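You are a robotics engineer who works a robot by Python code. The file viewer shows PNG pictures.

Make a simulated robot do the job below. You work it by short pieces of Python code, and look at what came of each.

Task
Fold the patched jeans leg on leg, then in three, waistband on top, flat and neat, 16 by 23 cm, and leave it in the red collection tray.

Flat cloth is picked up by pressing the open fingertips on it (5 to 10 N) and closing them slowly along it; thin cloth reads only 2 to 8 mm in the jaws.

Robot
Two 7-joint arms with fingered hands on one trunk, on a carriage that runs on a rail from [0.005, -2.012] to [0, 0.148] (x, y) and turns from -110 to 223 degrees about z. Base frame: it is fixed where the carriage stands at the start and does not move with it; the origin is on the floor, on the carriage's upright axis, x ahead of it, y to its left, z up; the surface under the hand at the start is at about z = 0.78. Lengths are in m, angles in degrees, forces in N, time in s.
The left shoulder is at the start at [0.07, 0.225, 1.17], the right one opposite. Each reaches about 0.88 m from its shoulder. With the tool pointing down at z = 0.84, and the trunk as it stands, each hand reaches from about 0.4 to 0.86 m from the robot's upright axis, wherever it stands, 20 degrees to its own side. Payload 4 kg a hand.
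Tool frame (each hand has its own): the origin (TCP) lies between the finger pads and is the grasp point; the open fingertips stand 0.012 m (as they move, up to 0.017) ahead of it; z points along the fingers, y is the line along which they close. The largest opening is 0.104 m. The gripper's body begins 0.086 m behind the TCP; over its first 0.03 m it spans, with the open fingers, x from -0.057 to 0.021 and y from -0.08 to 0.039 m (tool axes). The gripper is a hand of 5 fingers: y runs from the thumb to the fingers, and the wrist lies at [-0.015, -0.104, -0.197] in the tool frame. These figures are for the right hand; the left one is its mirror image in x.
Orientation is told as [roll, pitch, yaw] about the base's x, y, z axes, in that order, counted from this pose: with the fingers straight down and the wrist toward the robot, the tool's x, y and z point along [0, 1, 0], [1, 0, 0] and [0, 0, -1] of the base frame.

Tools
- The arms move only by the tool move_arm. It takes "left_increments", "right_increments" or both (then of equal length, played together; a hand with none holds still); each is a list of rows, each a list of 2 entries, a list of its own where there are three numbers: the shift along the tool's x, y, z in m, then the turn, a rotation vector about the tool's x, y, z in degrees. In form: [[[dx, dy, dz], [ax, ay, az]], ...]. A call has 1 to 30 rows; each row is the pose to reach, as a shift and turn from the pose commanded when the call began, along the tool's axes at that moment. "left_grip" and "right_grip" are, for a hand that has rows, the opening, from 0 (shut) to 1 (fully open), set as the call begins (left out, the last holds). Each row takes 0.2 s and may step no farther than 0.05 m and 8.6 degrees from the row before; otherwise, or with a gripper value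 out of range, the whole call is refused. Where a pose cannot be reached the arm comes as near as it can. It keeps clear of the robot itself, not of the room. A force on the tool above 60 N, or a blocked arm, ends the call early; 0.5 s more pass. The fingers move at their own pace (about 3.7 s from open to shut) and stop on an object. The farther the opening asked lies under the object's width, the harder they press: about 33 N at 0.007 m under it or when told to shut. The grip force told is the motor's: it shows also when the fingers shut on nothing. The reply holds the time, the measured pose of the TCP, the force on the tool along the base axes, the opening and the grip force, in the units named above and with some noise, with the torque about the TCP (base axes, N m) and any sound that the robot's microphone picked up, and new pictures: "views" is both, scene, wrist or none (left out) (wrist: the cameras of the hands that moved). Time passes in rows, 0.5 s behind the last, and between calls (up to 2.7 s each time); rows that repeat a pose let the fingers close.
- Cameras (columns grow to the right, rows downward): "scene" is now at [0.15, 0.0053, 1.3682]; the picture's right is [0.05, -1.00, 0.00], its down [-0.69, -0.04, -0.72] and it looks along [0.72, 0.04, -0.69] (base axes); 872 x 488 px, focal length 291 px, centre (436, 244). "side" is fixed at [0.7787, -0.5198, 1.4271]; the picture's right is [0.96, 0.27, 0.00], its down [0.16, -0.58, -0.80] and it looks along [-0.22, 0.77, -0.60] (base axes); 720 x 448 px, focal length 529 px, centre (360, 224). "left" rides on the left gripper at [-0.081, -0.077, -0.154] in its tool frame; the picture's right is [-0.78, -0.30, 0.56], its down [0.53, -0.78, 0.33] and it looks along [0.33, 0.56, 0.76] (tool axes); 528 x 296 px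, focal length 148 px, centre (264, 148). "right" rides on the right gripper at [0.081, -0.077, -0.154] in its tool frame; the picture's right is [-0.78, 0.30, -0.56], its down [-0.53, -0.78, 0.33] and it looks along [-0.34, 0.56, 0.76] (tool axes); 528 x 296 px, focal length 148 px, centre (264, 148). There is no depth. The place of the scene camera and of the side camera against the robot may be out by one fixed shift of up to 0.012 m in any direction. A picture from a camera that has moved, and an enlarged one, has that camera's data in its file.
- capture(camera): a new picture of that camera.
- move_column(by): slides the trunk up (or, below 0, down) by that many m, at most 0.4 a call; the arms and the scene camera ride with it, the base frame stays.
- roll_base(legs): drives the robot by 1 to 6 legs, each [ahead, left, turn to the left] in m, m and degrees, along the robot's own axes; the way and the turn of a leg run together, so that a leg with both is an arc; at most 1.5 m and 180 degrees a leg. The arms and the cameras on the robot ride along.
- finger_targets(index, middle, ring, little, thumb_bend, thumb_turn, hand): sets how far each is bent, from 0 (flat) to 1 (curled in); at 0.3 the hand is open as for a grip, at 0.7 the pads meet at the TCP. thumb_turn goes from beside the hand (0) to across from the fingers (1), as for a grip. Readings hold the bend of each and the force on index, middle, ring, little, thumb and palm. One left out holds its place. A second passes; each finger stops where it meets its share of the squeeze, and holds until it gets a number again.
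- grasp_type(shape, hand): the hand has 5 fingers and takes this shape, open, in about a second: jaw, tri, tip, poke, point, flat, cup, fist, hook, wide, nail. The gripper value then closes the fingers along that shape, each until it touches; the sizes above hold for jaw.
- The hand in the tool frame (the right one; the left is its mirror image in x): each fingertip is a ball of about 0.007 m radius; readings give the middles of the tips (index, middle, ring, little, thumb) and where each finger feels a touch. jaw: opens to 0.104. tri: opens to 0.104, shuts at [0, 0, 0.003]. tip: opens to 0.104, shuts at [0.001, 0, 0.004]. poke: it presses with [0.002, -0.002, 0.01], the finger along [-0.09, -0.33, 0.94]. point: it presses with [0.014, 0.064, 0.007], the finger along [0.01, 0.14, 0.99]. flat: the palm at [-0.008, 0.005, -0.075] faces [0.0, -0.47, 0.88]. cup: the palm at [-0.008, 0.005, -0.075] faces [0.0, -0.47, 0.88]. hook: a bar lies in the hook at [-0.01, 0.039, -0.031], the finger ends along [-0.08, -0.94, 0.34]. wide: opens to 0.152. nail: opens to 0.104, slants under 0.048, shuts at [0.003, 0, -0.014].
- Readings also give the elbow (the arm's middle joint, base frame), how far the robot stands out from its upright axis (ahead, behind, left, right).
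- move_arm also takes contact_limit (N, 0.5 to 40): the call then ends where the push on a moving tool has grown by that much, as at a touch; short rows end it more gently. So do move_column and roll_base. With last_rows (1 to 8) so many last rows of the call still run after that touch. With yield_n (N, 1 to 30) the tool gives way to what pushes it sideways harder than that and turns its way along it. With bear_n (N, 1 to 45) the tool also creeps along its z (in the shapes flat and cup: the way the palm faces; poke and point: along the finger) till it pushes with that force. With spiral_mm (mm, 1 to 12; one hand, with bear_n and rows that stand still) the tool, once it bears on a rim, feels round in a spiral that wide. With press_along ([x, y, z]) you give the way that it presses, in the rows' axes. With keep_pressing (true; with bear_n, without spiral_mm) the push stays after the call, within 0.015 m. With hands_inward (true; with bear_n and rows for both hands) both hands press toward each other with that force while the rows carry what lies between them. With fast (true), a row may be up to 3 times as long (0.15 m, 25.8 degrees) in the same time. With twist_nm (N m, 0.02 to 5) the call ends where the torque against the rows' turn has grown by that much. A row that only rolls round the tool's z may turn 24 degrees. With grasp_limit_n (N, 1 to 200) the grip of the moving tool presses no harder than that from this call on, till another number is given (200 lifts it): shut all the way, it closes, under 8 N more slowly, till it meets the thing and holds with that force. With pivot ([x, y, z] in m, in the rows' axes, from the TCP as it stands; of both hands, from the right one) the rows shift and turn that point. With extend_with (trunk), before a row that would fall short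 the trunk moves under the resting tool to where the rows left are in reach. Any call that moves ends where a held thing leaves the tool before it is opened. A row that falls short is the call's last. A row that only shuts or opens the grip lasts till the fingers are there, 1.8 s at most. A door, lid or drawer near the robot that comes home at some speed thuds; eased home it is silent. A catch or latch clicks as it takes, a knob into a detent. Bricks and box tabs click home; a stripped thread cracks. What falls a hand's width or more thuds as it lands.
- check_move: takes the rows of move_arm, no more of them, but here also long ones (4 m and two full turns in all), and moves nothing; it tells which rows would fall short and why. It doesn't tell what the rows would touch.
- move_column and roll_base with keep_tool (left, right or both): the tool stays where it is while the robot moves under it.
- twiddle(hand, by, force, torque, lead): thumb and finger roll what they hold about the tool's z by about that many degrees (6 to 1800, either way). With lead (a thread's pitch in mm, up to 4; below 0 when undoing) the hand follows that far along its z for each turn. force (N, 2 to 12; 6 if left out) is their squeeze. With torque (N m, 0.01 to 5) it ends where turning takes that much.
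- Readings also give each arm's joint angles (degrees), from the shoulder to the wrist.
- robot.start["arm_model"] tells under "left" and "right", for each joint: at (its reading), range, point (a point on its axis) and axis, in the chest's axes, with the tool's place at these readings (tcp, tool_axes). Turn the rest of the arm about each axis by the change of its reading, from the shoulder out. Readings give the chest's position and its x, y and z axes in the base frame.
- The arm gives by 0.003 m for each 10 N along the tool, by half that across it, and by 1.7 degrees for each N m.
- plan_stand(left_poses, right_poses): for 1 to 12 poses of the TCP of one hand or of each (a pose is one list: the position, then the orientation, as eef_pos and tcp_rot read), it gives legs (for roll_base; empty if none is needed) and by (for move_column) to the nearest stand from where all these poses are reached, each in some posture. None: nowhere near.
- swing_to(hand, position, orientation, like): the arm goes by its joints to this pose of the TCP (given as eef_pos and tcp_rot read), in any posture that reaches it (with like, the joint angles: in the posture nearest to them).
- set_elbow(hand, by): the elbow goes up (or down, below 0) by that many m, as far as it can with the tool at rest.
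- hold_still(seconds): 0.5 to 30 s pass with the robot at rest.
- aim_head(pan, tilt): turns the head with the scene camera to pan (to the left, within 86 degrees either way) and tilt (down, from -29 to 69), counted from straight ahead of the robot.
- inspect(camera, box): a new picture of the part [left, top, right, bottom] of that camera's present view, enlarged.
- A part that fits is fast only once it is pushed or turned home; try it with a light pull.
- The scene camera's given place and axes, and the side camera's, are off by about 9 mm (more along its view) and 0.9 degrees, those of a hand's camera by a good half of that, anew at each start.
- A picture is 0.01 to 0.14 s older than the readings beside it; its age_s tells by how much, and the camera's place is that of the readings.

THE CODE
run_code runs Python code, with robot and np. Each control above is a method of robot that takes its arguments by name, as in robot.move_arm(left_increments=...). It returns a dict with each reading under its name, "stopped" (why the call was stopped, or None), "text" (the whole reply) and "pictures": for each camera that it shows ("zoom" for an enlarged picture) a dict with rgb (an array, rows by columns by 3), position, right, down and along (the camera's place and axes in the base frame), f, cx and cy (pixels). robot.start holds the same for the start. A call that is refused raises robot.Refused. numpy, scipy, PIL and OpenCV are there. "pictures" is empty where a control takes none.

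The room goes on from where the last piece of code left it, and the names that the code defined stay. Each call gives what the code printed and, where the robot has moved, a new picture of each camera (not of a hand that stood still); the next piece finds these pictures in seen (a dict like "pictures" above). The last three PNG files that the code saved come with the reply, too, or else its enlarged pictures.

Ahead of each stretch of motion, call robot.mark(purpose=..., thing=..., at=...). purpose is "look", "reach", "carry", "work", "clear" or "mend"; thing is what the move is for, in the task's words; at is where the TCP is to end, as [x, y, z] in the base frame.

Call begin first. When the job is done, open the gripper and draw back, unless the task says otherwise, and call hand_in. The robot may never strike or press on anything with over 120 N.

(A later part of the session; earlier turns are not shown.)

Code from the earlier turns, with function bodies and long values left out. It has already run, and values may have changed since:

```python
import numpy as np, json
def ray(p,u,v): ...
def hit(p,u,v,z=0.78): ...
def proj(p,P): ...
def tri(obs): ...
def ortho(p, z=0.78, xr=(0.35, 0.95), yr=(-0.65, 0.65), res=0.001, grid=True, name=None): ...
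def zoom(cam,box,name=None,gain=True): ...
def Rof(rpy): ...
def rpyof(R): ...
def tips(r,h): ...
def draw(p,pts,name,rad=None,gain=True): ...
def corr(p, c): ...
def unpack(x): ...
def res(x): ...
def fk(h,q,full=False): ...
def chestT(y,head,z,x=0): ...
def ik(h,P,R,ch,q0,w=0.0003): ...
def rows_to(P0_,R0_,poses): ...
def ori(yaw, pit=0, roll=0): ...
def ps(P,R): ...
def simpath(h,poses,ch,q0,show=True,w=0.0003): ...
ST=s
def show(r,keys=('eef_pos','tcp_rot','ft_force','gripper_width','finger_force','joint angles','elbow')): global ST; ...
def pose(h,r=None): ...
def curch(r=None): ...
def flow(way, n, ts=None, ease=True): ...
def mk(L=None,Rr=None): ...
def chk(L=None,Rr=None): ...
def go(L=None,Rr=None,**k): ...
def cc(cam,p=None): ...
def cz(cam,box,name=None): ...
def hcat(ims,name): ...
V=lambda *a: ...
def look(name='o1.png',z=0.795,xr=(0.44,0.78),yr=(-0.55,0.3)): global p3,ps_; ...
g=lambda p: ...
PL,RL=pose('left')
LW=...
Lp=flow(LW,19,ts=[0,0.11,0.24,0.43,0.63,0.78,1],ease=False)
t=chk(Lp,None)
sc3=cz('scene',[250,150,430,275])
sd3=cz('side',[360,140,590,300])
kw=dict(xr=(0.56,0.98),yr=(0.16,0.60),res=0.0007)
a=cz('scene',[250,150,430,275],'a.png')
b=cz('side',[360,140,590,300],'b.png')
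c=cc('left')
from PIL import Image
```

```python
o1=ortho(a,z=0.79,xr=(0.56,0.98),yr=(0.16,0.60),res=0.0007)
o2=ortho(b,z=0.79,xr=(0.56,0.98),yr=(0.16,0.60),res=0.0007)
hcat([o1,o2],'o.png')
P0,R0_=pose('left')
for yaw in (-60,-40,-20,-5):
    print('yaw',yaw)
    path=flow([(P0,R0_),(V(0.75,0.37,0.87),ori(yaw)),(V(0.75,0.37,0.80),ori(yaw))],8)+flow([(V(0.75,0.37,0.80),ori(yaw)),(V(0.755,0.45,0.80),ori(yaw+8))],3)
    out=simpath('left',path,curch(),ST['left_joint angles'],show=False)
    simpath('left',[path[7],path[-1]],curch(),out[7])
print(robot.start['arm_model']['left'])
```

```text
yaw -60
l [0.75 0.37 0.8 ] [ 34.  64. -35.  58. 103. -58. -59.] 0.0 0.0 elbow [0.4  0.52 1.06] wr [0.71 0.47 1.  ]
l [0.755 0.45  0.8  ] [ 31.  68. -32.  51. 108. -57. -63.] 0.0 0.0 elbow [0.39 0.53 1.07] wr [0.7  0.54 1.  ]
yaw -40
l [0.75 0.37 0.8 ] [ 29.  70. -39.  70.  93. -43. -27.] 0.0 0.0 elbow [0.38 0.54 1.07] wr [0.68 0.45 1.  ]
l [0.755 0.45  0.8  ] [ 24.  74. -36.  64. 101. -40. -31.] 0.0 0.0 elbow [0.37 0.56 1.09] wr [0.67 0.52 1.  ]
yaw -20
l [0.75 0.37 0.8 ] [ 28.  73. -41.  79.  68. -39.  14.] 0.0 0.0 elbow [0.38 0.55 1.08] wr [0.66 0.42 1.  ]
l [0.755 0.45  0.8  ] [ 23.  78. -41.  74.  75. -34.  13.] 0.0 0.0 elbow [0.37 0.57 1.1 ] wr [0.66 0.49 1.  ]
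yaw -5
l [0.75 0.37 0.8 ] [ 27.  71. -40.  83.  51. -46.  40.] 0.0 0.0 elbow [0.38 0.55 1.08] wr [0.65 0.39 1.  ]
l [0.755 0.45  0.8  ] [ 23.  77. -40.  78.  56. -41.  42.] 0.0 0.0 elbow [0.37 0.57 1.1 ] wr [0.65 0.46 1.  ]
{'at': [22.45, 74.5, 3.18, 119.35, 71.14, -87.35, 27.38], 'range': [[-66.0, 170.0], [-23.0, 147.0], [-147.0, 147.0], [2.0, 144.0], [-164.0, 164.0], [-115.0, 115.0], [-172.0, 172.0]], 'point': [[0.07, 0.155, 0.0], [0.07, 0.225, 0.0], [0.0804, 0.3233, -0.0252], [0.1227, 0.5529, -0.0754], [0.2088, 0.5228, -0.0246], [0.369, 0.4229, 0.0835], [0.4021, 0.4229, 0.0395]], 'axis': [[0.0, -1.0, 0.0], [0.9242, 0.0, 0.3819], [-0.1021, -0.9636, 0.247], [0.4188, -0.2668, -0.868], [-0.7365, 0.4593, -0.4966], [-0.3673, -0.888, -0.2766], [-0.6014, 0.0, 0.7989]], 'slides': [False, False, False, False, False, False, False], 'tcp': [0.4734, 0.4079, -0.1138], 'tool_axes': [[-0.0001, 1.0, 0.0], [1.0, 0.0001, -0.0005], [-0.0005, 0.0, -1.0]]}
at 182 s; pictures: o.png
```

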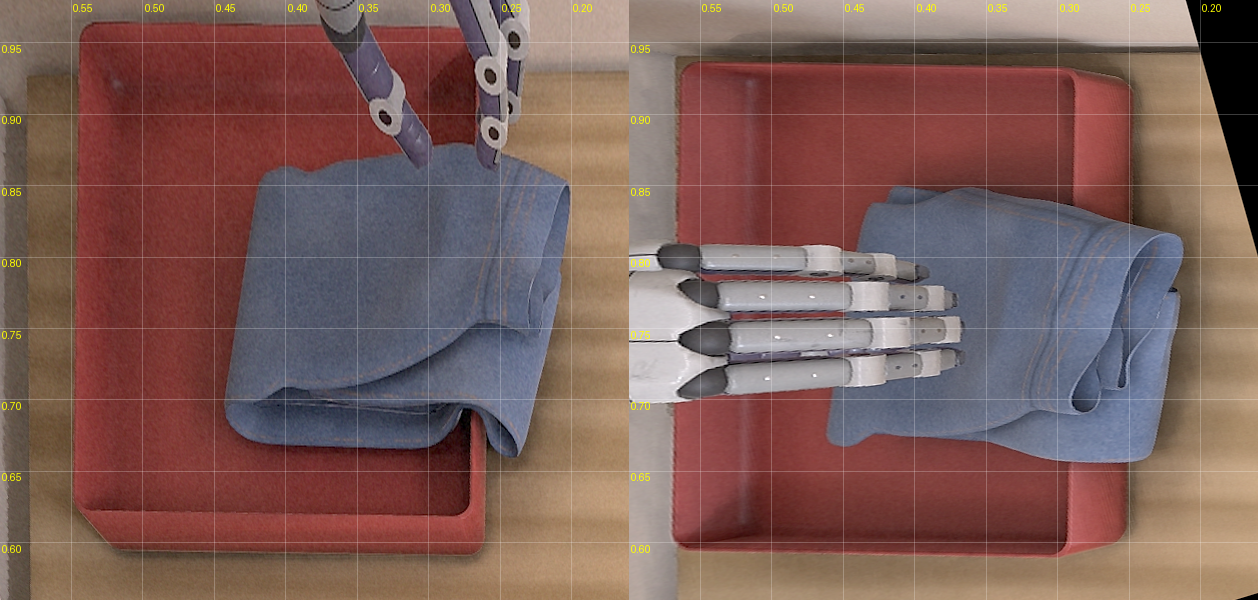

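```python
for cy,hd in ((0.136,-28),(0.0,-28),(-0.05,-28),(-0.05,-10),(-0.1,0)):
    print('carriage',cy,hd)
    q=np.array(ST['left_joint angles'],float)
    for s in np.linspace(0,1,8)[1:]:
        q=simpath('left',[(P0,R0_)],chestT(0.136+(cy-0.136)*s,-28+(hd+28)*s,1.177),q,show=False)[-1]
    ch=chestT(cy,hd,1.177)
    simpath('left',[(P0,R0_)],ch,q)
    path=flow([(P0,R0_),(V(0.758,0.35,0.87),ori(-8)),(V(0.758,0.357,0.80),ori(-8))],14)+flow([(V(0.758,0.357,0.80),ori(-8)),(V(0.758,0.44,0.80),ori(0))],3)
    out=simpath('left',path,ch,q,show=False)
    simpath('left',[path[13],path[-1],(V(0.70,0.46,0.745),ori(0,-20)),(V(0.70,0.32,0.745),ori(0,-20))],ch,out[13])
```

```text
carriage 0.136 -28
l [0.742 0.25  0.9  ] [ 54.  54. -37.  54. 102. -83. -75.] 0.0 0.0 elbow [0.45 0.45 1.07] wr [0.76 0.37 1.09]
l [0.758 0.357 0.8  ] [ 30.  69. -41.  81.  52. -46.  35.] 0.0 0.0 elbow [0.38 0.54 1.07] wr [0.66 0.39 1.  ]
l [0.758 0.44  0.8  ] [ 25.  76. -41.  77.  57. -41.  38.] 0.0 0.0 elbow [0.37 0.56 1.1 ] wr [0.65 0.46 1.  ]
l [0.7   0.46  0.745] [-25.  58.   6.  90.   7. -26.  63.] 0.0001 0.0 elbow [0.25 0.58 1.01] wr [0.53 0.48 0.89]
l [0.7   0.32  0.745] [ -6.  46.  -6.  98.  -2. -45.  60.] 0.0 0.0 elbow [0.27 0.52 0.94] wr [0.53 0.34 0.89]
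carriage 0.0 -28
l [0.742 0.25  0.9  ] [ 56.  60. -36.  38. 104. -94. -92.] 0.0 0.0 elbow [0.44 0.35 1.09] wr [0.76 0.37 1.09]
l [0.758 0.357 0.8  ] [ 23.  79. -42.  69.  80. -33.  10.] 0.0 0.0 elbow [0.36 0.44 1.11] wr [0.66 0.39 1.  ]
l [0.758 0.44  0.8  ] [ 19.  81. -40.  59.  91. -31.   3.] 0.0 0.0 elbow [0.36 0.44 1.12] wr [0.65 0.46 1.  ]
l [0.7   0.46  0.745] [ -0.  88. -56.  72. 113.  20.  -2.] 0.0 0.0 elbow [0.34 0.46 1.15] wr [0.53 0.48 0.89]
l [0.7   0.32  0.745] [ 13.  84. -59.  91. 159.  31. -55.] 0.0 0.0 elbow [0.34 0.45 1.13] wr [0.53 0.34 0.89]
carriage -0.05 -28
l [0.742 0.25  0.9  ] [  63.   58.  -38.   23.  100.  -99. -102.] 0.0 0.0 elbow [0.46 0.28 1.11] wr [0.76 0.37 1.09]
l [0.758 0.357 0.8  ] [ 21.  80. -41.  62.  95. -31.  -6.] 0.0 0.0 elbow [0.36 0.39 1.12] wr [0.66 0.39 1.  ]
l [0.758 0.44  0.8  ] [ 20.  78. -37.  48. 103. -34. -15.] 0.0 0.0 elbow [0.36 0.39 1.11] wr [0.65 0.46 1.  ]
l [0.7   0.46  0.745] [-29.  59.  22.  62. 105. -14. -39.] 0.0 0.0 elbow [0.25 0.41 1.02] wr [0.53 0.48 0.89]
l [0.7   0.32  0.745] [-28.  80. -13.  85. 156.  22. -59.] 0.0 0.0 elbow [0.31 0.42 1.11] wr [0.53 0.34 0.89]
carriage -0.05 -10
l [0.742 0.25  0.9  ] [  79.   31.  -52.    7.   98.  -93. -107.] 0.0149 4.8 elbow [0.43 0.27 1.13] wr [0.73 0.36 1.09]
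l [0.758 0.357 0.8  ] [ 70.  30.  42.   4.  -5. -52. -45.] 0.0214 5.9 elbow [0.41 0.29 1.09] wr [0.69 0.41 1.  ]
l [0.758 0.44  0.8  ] [ 57.  26.  47.  32.  -3. -59. -43.] 0.0 0.0 elbow [0.39 0.27 1.02] wr [0.65 0.46 1.  ]
l [0.7   0.46  0.745] [ 36.  16.  62.  56.  26. -56. -67.] 0.0 0.0 elbow [0.32 0.24 0.92] wr [0.53 0.48 0.89]
l [0.7   0.32  0.745] [ 34.  -4.  59.  77.  16. -55. -59.] 0.0 0.0 elbow [0.3  0.12 0.9 ] wr [0.53 0.34 0.89]
carriage -0.1 0
l [0.742 0.25  0.9  ] [  81.   23.  -56.    7.   99.  -88. -109.] 0.0357 11.4 elbow [0.39 0.24 1.14] wr [0.69 0.35 1.1 ]
l [0.758 0.357 0.8  ] [ 69.  22.  14.   7.  20. -47. -45.] 0.0032 0.8 elbow [0.37 0.26 1.08] wr [0.65 0.38 1.  ]
l [0.758 0.44  0.8  ] [ 68.  27.  15.   7.  19. -42. -41.] 0.019 4.6 elbow [0.36 0.28 1.08] wr [0.63 0.43 1.  ]
l [0.7   0.46  0.745] [ 58.  32.  68.   4.  18. -37. -85.] 0.0096 2.0 elbow [0.31 0.32 1.03] wr [0.54 0.49 0.89]
l [0.7   0.32  0.745] [ 60.  22.  77.   4.   1. -38. -77.] 0.0531 11.4 elbow [0.34 0.27 1.03] wr [0.59 0.4  0.88]
at 182 s; pictures: none, as the robot has not moved
```

```python
robot.mark(purpose='mend',thing='folded jeans over the tray rim',at=[0.758,0.357,0.825])
dy=-0.125
r=robot.roll_base(legs=[[-0.4695*dy,0.883*dy,0]],keep_tool='left'); show(r)
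P0,R0_=pose('left')
path=flow([(P0,R0_),(V(0.755,0.335,0.885),ori(-25,-2)),(V(0.758,0.357,0.83),ori(-8))],16,ts=[0,0.72,1])
t=chk(path)
out=simpath('left',path,curch(),ST['left_joint angles'])
```

```text
t 185.4 stopped None base [-0.0009, 0.0098, -28.2] chest [-0.0001, 0.0099, 1.1768]
  left {'eef_pos': [0.743, 0.2509, 0.9002], 'tcp_rot': [-0.2, -5.8, -91.9], 'ft_force': [0.7, 0.1, 0.1], 'gripper_width': 0.0267, 'finger_force': 0.1, 'joint angles': [54.6, 59.6, -33.8, 40.1, 103.2, -93.1, -90.3], 'elbow': [0.443, 0.355, 1.085]}
  right {'eef_pos': [0.2931, -0.4674, 1.1245], 'tcp_rot': [-0.3, -10.4, -27.0], 'ft_force': [0.5, -0.4, 0.1], 'gripper_width': 0.0322, 'finger_force': 0.0, 'joint angles': [54.7, 57.3, -18.9, 131.0, -120.9, 103.4, -136.1], 'elbow': [-0.032, -0.548, 1.083]}
every row is in reach
left fingertips at the last pose, as now bent (base frame): [[0.777, 0.349, 0.826], [0.779, 0.366, 0.826], [0.783, 0.382, 0.829], [0.786, 0.397, 0.842], [0.737, 0.361, 0.827]]
l [0.744 0.255 0.9  ] [ 53.  61. -33.  42. 104. -91. -88.] 0.0 0.0 elbow [0.44 0.36 1.08] wr [0.76 0.38 1.09]
l [0.744 0.261 0.9  ] [ 51.  62. -32.  44. 105. -88. -85.] 0.0 0.0 elbow [0.43 0.37 1.08] wr [0.75 0.38 1.09]
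l [0.745 0.268 0.9  ] [ 47.  64. -31.  48. 106. -84. -80.] 0.0 0.0 elbow [0.42 0.38 1.08] wr [0.74 0.39 1.09]
l [0.747 0.276 0.899] [ 44.  67. -30.  51. 108. -80. -75.] 0.0 0.0 elbow [0.41 0.4  1.09] wr [0.73 0.4  1.09]
l [0.748 0.285 0.898] [ 39.  70. -29.  55. 109. -74. -69.] 0.0 0.0 elbow [0.4  0.41 1.09] wr [0.72 0.4  1.09]
l [0.749 0.294 0.897] [ 35.  73. -29.  59. 110. -67. -62.] 0.0 0.0 elbow [0.39 0.42 1.1 ] wr [0.71 0.41 1.09]
l [0.751 0.304 0.895] [ 31.  76. -29.  63. 111. -60. -54.] 0.0 0.0 elbow [0.38 0.44 1.11] wr [0.69 0.41 1.09]
l [0.752 0.313 0.893] [ 27.  79. -30.  67. 110. -53. -46.] 0.0 0.0 elbow [0.37 0.45 1.12] wr [0.68 0.41 1.08]
l [0.753 0.322 0.89 ] [ 25.  82. -32.  70. 108. -47. -35.] 0.0 0.0 elbow [0.36 0.45 1.13] wr [0.67 0.4  1.08]
l [0.754 0.33  0.887] [ 23.  84. -34.  73. 103. -42. -23.] 0.0 0.0 elbow [0.36 0.46 1.14] wr [0.66 0.4  1.08]
l [0.755 0.337 0.883] [ 23.  85. -35.  75.  97. -39. -12.] 0.0 0.0 elbow [0.35 0.46 1.15] wr [0.66 0.4  1.08]
l [0.756 0.343 0.873] [ 23.  85. -36.  75.  92. -38.  -5.] 0.0 0.0 elbow [0.35 0.46 1.15] wr [0.66 0.39 1.07]
l [0.757 0.348 0.86 ] [ 22.  84. -37.  75.  88. -37.   1.] 0.0 0.0 elbow [0.36 0.46 1.14] wr [0.66 0.39 1.06]
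l [0.757 0.352 0.847] [ 22.  83. -38.  74.  84. -36.   6.] 0.0 0.0 elbow [0.36 0.46 1.13] wr [0.66 0.39 1.04]
l [0.758 0.355 0.837] [ 22.  82. -38.  74.  81. -36.  11.] 0.0 0.0 elbow [0.36 0.45 1.13] wr [0.66 0.39 1.03]
l [0.758 0.357 0.83 ] [ 22.  82. -38.  73.  78. -36.  14.] 0.0 0.0 elbow [0.36 0.45 1.13] wr [0.66 0.39 1.03]
at 185 s; pictures: scene, right, side
```

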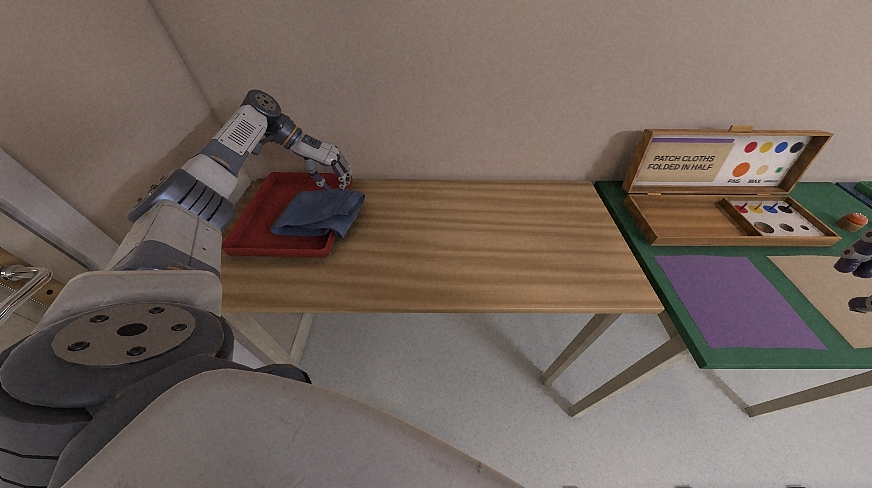

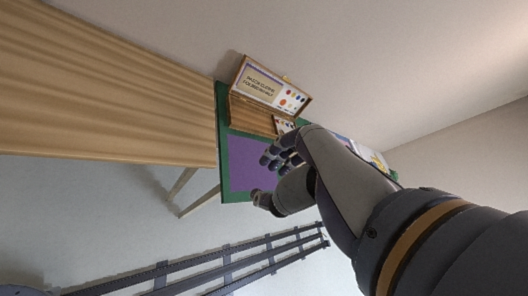

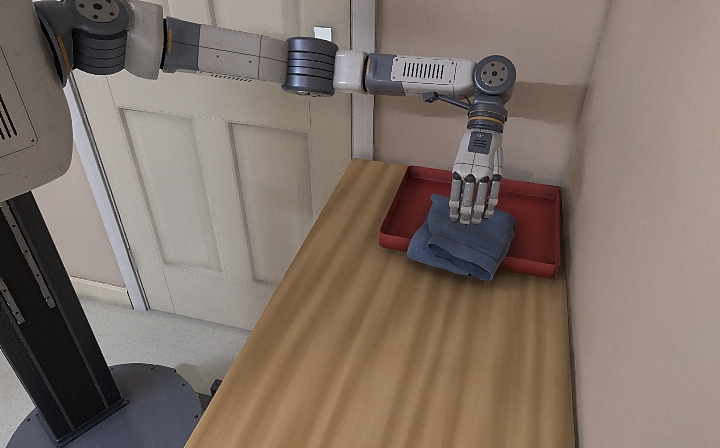

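```python
robot.mark(purpose='mend',thing='folded jeans over the tray rim',at=[0.758,0.357,0.803])
r=go(path,left_grip=0.85)
print(tips(r,'left').round(3))
P1,R1=V(0.758,0.357,0.83),ori(-8)
r=go(flow([(P1,R1),(V(0.758,0.357,0.797),R1)],7,ease=False),contact_limit=4)
print(tips(r,'left').round(3), r['left_finger forces'])
a=cz('scene',[205,160,385,270],'a.png')
b=cz('side',[360,140,590,300],'b.png')
```

```text
t 188.8 stopped None base [-0.0009, 0.0099, -28.2] chest [-0.0001, 0.011, 1.1768]
  left {'eef_pos': [0.7576, 0.3581, 0.8298], 'tcp_rot': [0.1, -0.1, -8.0], 'ft_force': [0.7, 0.2, 0.1], 'gripper_width': 0.0886, 'finger_force': 0.1, 'joint angles': [18.9, 81.3, -34.7, 73.7, 77.5, -36.3, 13.7], 'elbow': [0.357, 0.454, 1.123]}
  right {'eef_pos': [0.2931, -0.4663, 1.1249], 'tcp_rot': [-0.4, -10.4, -27.0], 'ft_force': [0.1, -0.4, 0.1], 'gripper_width': 0.0322, 'finger_force': 0.0, 'joint angles': [54.7, 57.3, -18.9, 131.0, -120.9, 103.4, -136.1], 'elbow': [-0.032, -0.548, 1.083]}
[[0.808 0.345 0.826]
 [0.809 0.362 0.826]
 [0.813 0.379 0.83 ]
 [0.815 0.394 0.846]
 [0.706 0.366 0.827]]
t 191.0 stopped stopped in row 7 (left hand): the force on the tool changed by as much as was asked; the commanded pose now lies on the row's line, as far along as the tool got base [-0.0009, 0.01, -28.2] chest [-0.0006, 0.0109, 1.1768]
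  left {'eef_pos': [0.7584, 0.3565, 0.8096], 'tcp_rot': [0.2, -0.1, -8.1], 'ft_force': [0.3, 0.6, 3.1], 'gripper_width': 0.0879, 'finger_force': 0.2, 'joint angles': [18.9, 78.7, -35.0, 71.6, 76.2, -35.2, 12.9], 'elbow': [0.36, 0.449, 1.108]}
  right {'eef_pos': [0.2925, -0.4664, 1.1249], 'tcp_rot': [-0.3, -10.4, -27.0], 'ft_force': [0.1, -0.3, 0.1], 'gripper_width': 0.0322, 'finger_force': 0.0, 'joint angles': [54.7, 57.3, -18.9, 131.0, -120.9, 103.4, -136.1], 'elbow': [-0.032, -0.548, 1.083]}
[[0.808 0.343 0.806]
 [0.81  0.36  0.805]
 [0.814 0.377 0.81 ]
 [0.816 0.392 0.826]
 [0.707 0.364 0.807]] [0.0, 0.0, 0.0, 0.0, 0.0, 0.0]
at 191 s; pictures: scene, left, side, a.png, b.png
```

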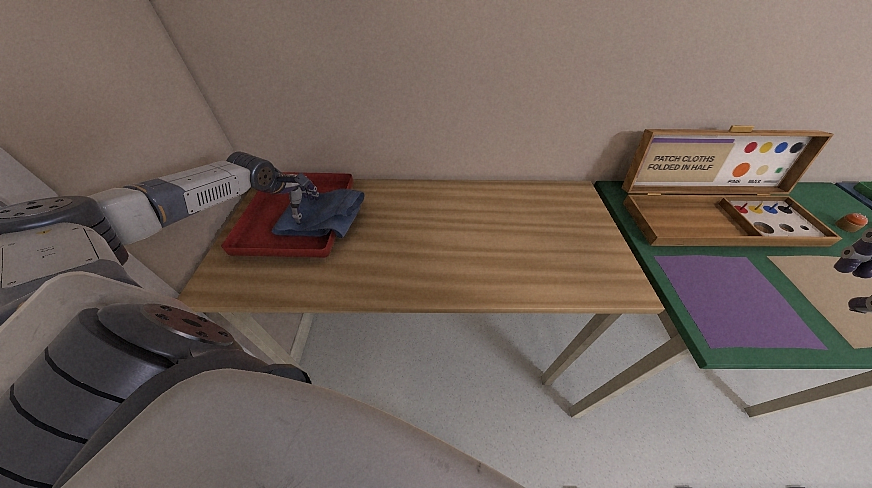

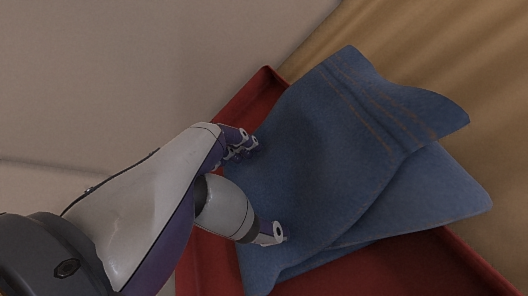

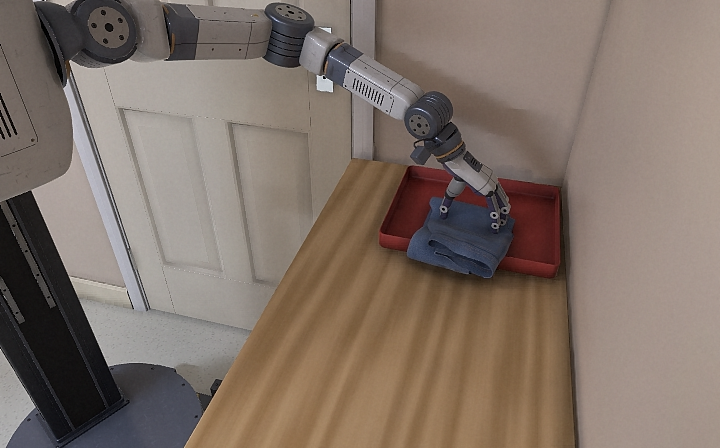

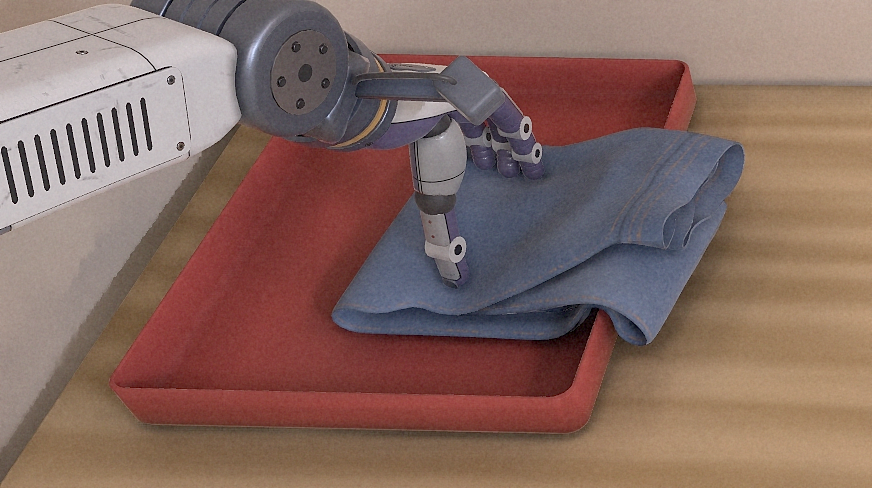

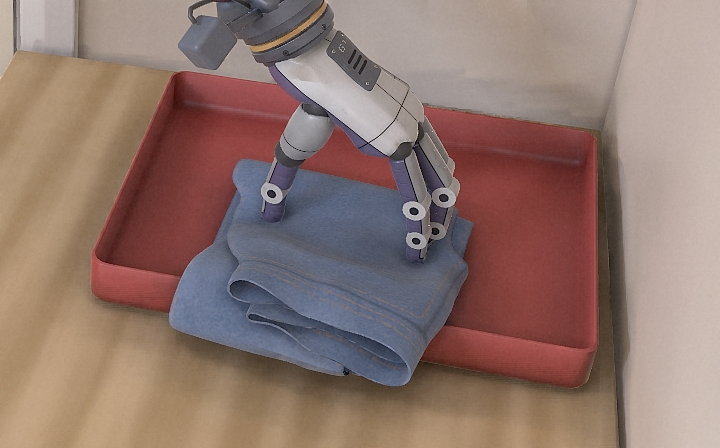

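```python
robot.mark(purpose='mend',thing='folded jeans over the tray rim',at=[0.758,0.44,0.808])
P1,R1=pose('left')
r=go(flow([(P1,R1),(P1+V(0,0.05,0),ori(-3))],12),bear_n=5,keep_pressing=True)
a=cz('scene',[205,160,385,270],'a.png')
b=cz('side',[360,140,590,300],'b.png')
o1=ortho(a,z=0.79,xr=(0.56,0.98),yr=(0.16,0.60),res=0.0007)
o2=ortho(b,z=0.79,xr=(0.56,0.98),yr=(0.16,0.60),res=0.0007)
hcat([o1,o2],'o.png')
```

```text
t 193.9 stopped None base [-0.0009, 0.0099, -28.2] chest [-0.0007, 0.0103, 1.1769]
  left {'eef_pos': [0.7582, 0.405, 0.807], 'tcp_rot': [-0.6, 0.0, -3.2], 'ft_force': [1.3, -1.6, 4.5], 'gripper_width': 0.0826, 'finger_force': 1.0, 'joint angles': [15.9, 80.1, -34.2, 66.0, 83.2, -32.9, 9.1], 'elbow': [0.356, 0.454, 1.115]}
  right {'eef_pos': [0.2924, -0.4669, 1.1249], 'tcp_rot': [-0.3, -10.4, -27.0], 'ft_force': [0.1, -0.2, 0.2], 'gripper_width': 0.0322, 'finger_force': 0.1, 'joint angles': [54.7, 57.3, -18.9, 131.0, -120.9, 103.4, -136.1], 'elbow': [-0.032, -0.548, 1.083]}
at 194 s; pictures: scene, left, side, a.png, b.png, o.png
```

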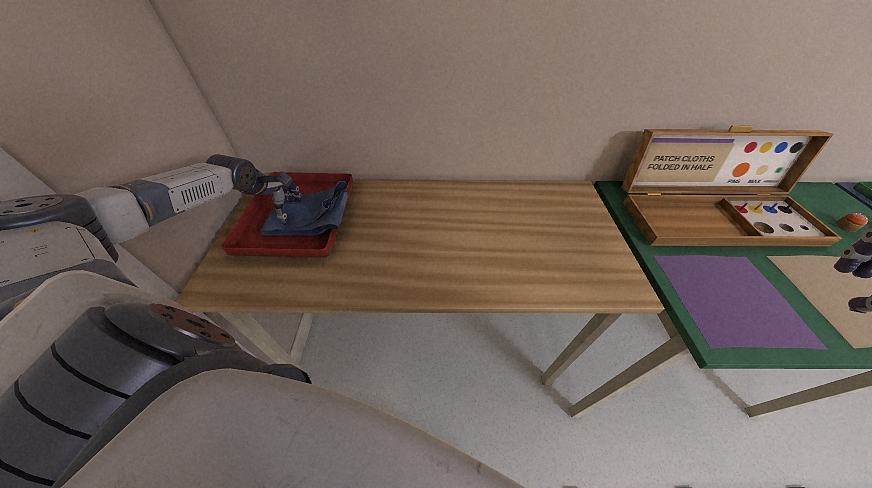

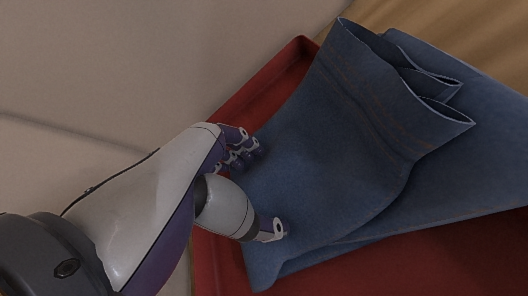

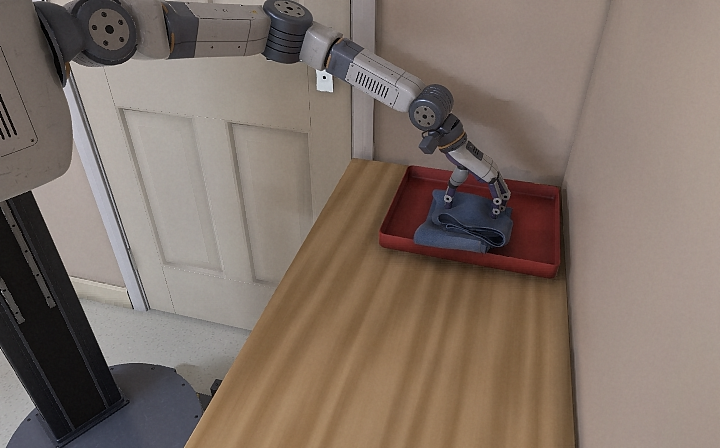

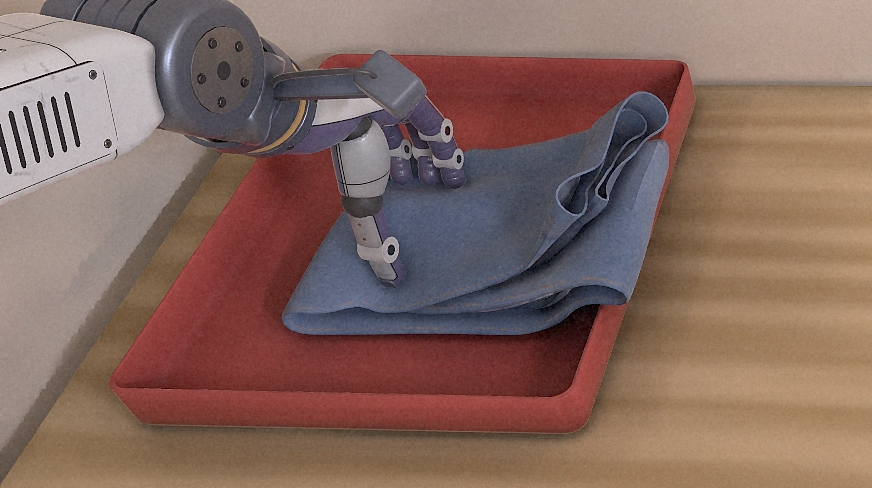

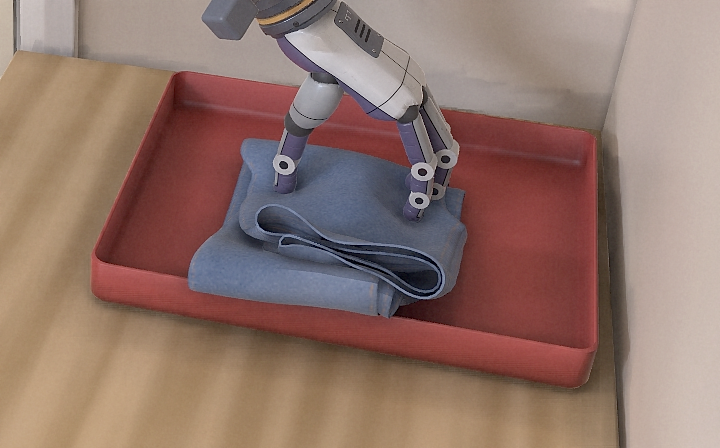

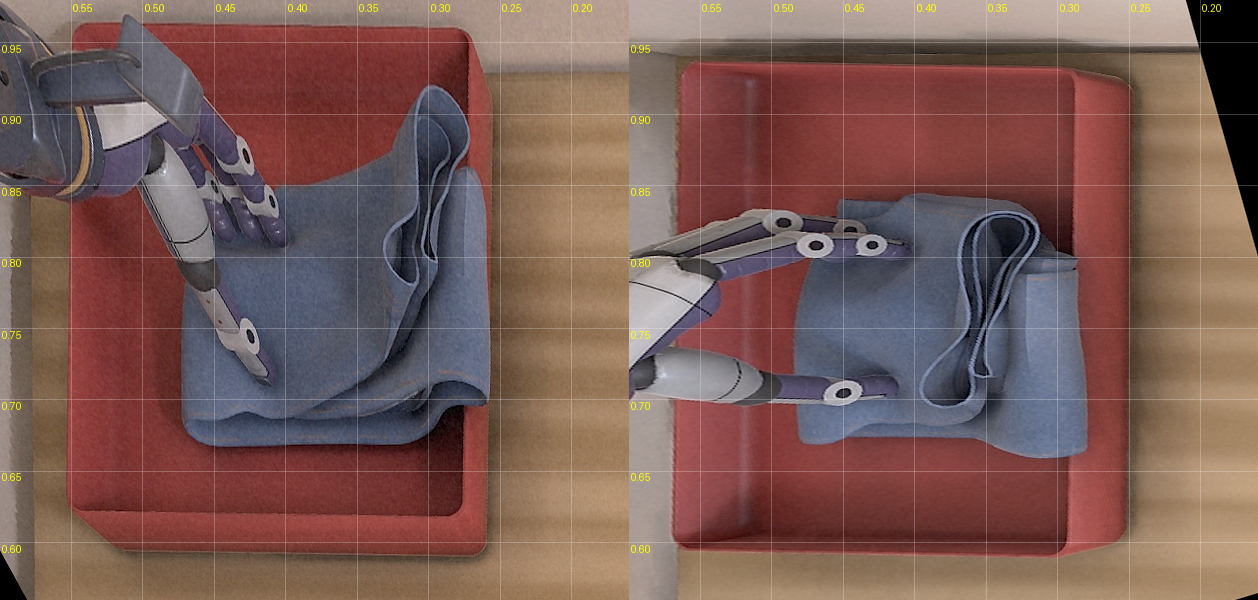

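```python
a=cz('scene',[255,180,355,243],'a.png')
b=cz('side',[405,180,525,260],'b.png')
c=cz('left',[220,0,528,296],'c.png')
print(tips(r,'left').round(3))
```

```text
[[0.803 0.396 0.802]
 [0.805 0.413 0.802]
 [0.801 0.43  0.807]
 [0.802 0.444 0.82 ]
 [0.71  0.406 0.803]]
at 194 s; pictures: a.png, b.png, c.png
```

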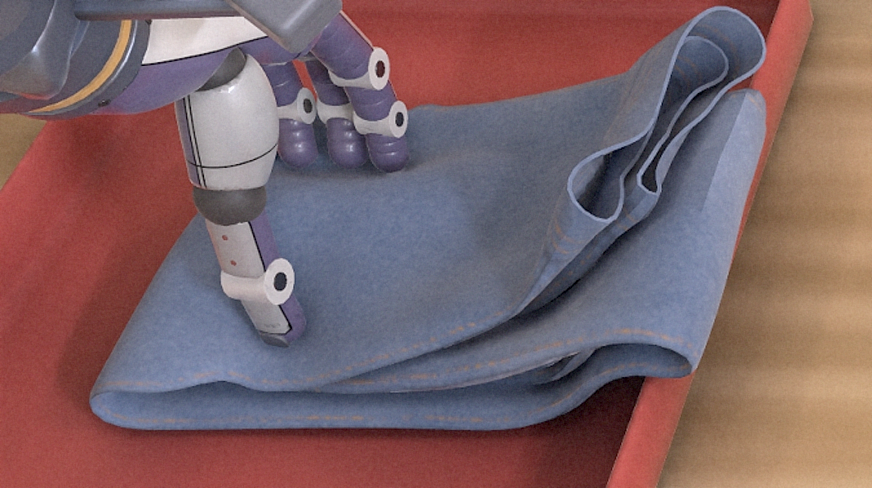

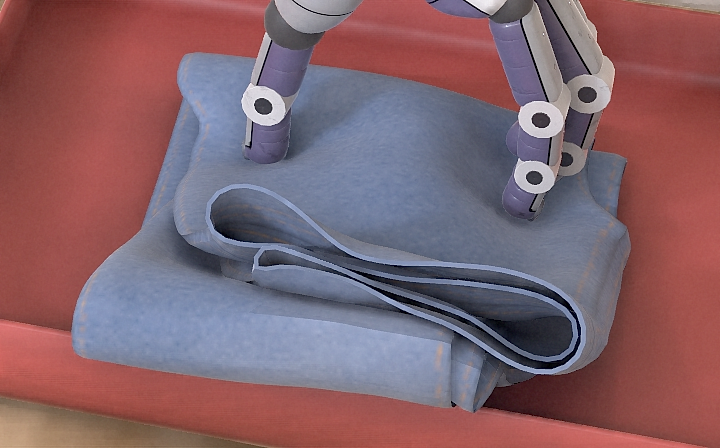

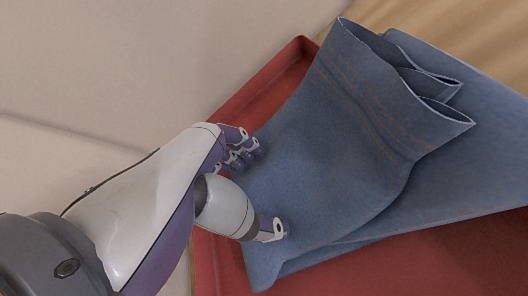

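```python
robot.mark(purpose='mend',thing='folded jeans over the tray rim',at=[0.758,0.446,0.807])
P1,R1=pose('left')
r=go(flow([(P1,R1),(P1+V(0,0.04,0),ori(-2))],10),bear_n=5,keep_pressing=True)
def look():
    global a,b
    a=cz('scene',[225,175,355,257],'a.png')
    b=cz('side',[390,165,540,265],'b.png')
    o1=ortho(a,z=0.79,xr=(0.62,0.92),yr=(0.22,0.58),res=0.0006)
    o2=ortho(b,z=0.79,xr=(0.62,0.92),yr=(0.22,0.58),res=0.0006)
    hcat([o1,o2],'o.png')
look()
```

```text
t 197.0 stopped None base [-0.0009, 0.0099, -28.2] chest [-0.0008, 0.0102, 1.1769]
  left {'eef_pos': [0.7581, 0.4449, 0.8064], 'tcp_rot': [0.2, 0.0, -1.7], 'ft_force': [0.8, -2.0, 4.8], 'gripper_width': 0.0803, 'finger_force': 0.7, 'joint angles': [14.3, 80.2, -32.8, 60.2, 89.8, -32.5, 1.0], 'elbow': [0.354, 0.454, 1.115]}
  right {'eef_pos': [0.2924, -0.467, 1.1248], 'tcp_rot': [-0.3, -10.4, -27.0], 'ft_force': [0.1, -0.1, 0.3], 'gripper_width': 0.0322, 'finger_force': 0.1, 'joint angles': [54.7, 57.3, -18.9, 131.0, -120.9, 103.4, -136.1], 'elbow': [-0.032, -0.548, 1.083]}
at 197 s; pictures: scene, left, side, a.png, b.png, o.png
```

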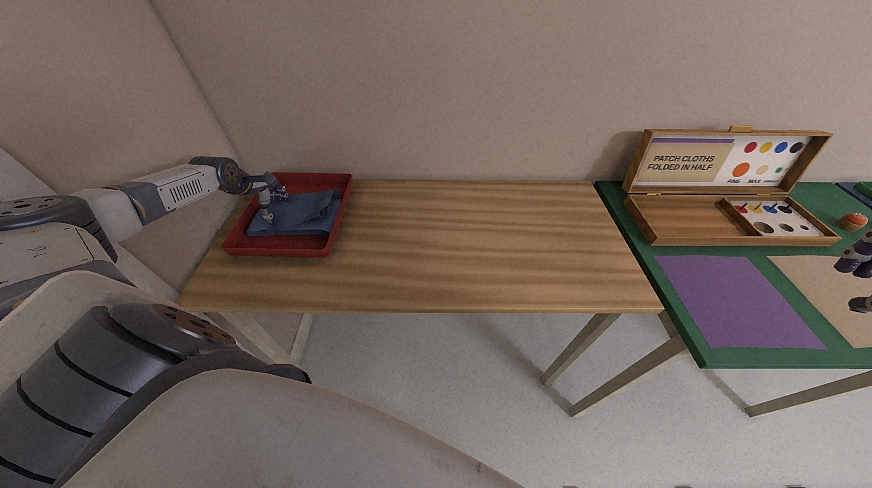

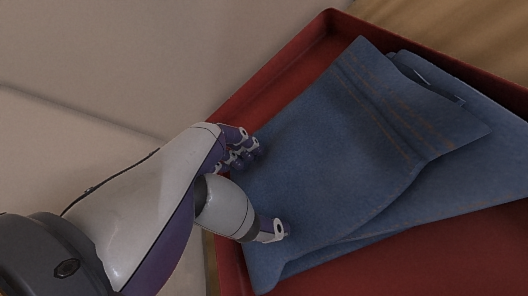

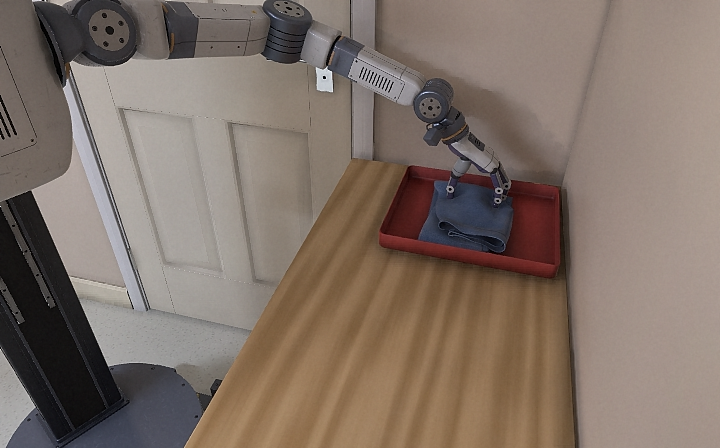

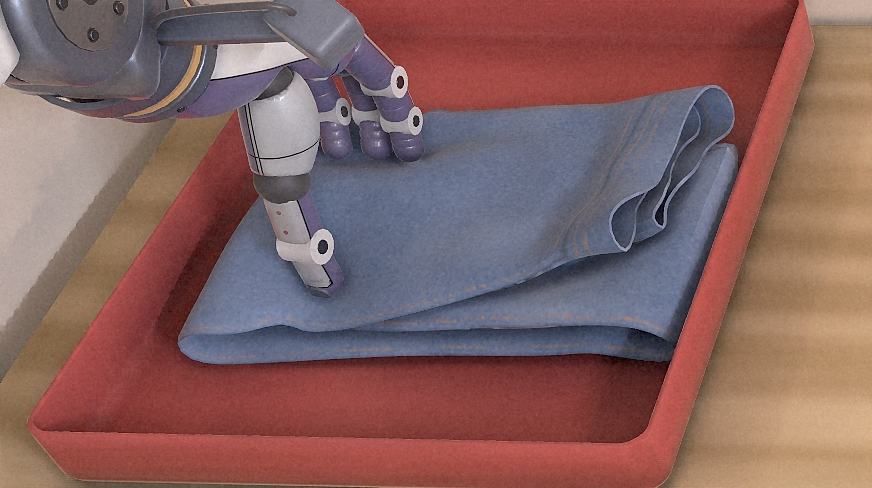

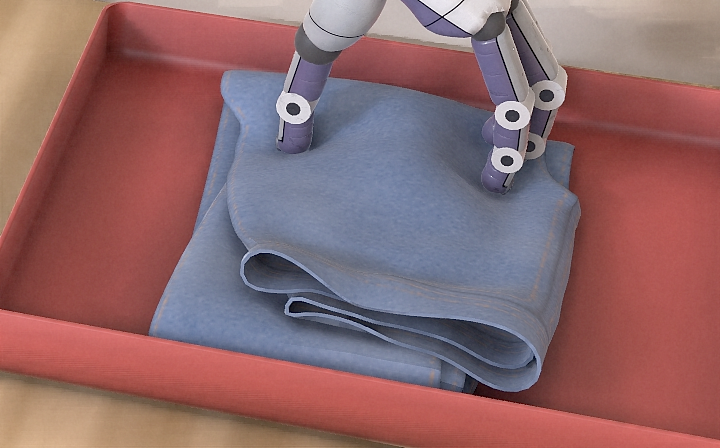

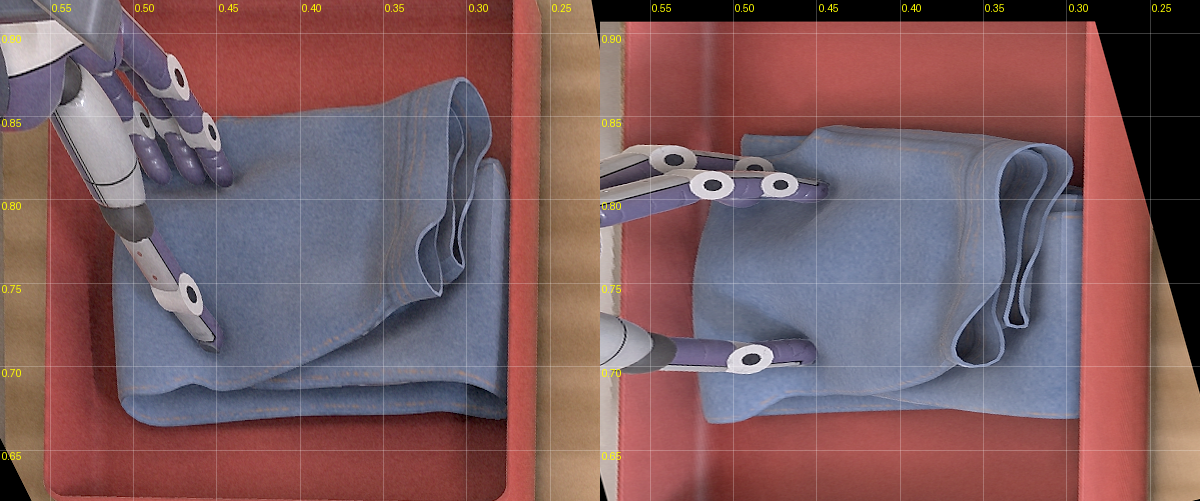

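```python
robot.mark(purpose='clear',thing='folded jeans',at=[0.75,0.42,0.875])
P1,R1=pose('left')
r=go(flow([(P1,R1),(P1+V(0,-0.008,0),ori(-1))],3),bear_n=3)
P1,R1=pose('left')
r=go(flow([(P1,R1),(P1+V(0,-0.002,0.03),R1),(V(0.75,0.42,0.875),ori(-1,-4))],6))
look()
```

```text
t 198.4 stopped None base [-0.0009, 0.01, -28.2] chest [-0.0006, 0.0109, 1.1768]
  left {'eef_pos': [0.7579, 0.4398, 0.8067], 'tcp_rot': [0.3, 0.0, -1.1], 'ft_force': [0.7, 2.1, 4.0], 'gripper_width': 0.0803, 'finger_force': 0.6, 'joint angles': [14.6, 80.5, -33.4, 61.7, 87.2, -32.5, 4.6], 'elbow': [0.354, 0.4551, 1.116]}
  right {'eef_pos': [0.2926, -0.4663, 1.1251], 'tcp_rot': [-0.3, -10.4, -27.0], 'ft_force': [0.2, -0.1, 0.2], 'gripper_width': 0.0322, 'finger_force': 0.1, 'joint angles': [54.7, 57.3, -18.9, 131.0, -120.9, 103.4, -136.1], 'elbow': [-0.032, -0.548, 1.083]}
t 200.0 stopped None base [-0.0009, 0.0099, -28.2] chest [-0.0002, 0.0109, 1.1768]
  left {'eef_pos': [0.7505, 0.4188, 0.8735], 'tcp_rot': [-0.2, -3.9, -0.8], 'ft_force': [0.5, 0.1, 0.2], 'gripper_width': 0.0881, 'finger_force': 0.1, 'joint angles': [9.8, 93.7, -35.7, 75.9, 86.7, -26.1, 19.9], 'elbow': [0.341, 0.469, 1.19]}
  right {'eef_pos': [0.293, -0.4663, 1.125], 'tcp_rot': [-0.4, -10.4, -27.0], 'ft_force': [0.3, -0.1, 0.4], 'gripper_width': 0.0322, 'finger_force': 0.0, 'joint angles': [54.7, 57.3, -18.9, 131.0, -120.9, 103.4, -136.1], 'elbow': [-0.032, -0.548, 1.083]}
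at 200 s; pictures: scene, left, side, a.png, b.png, o.png
```

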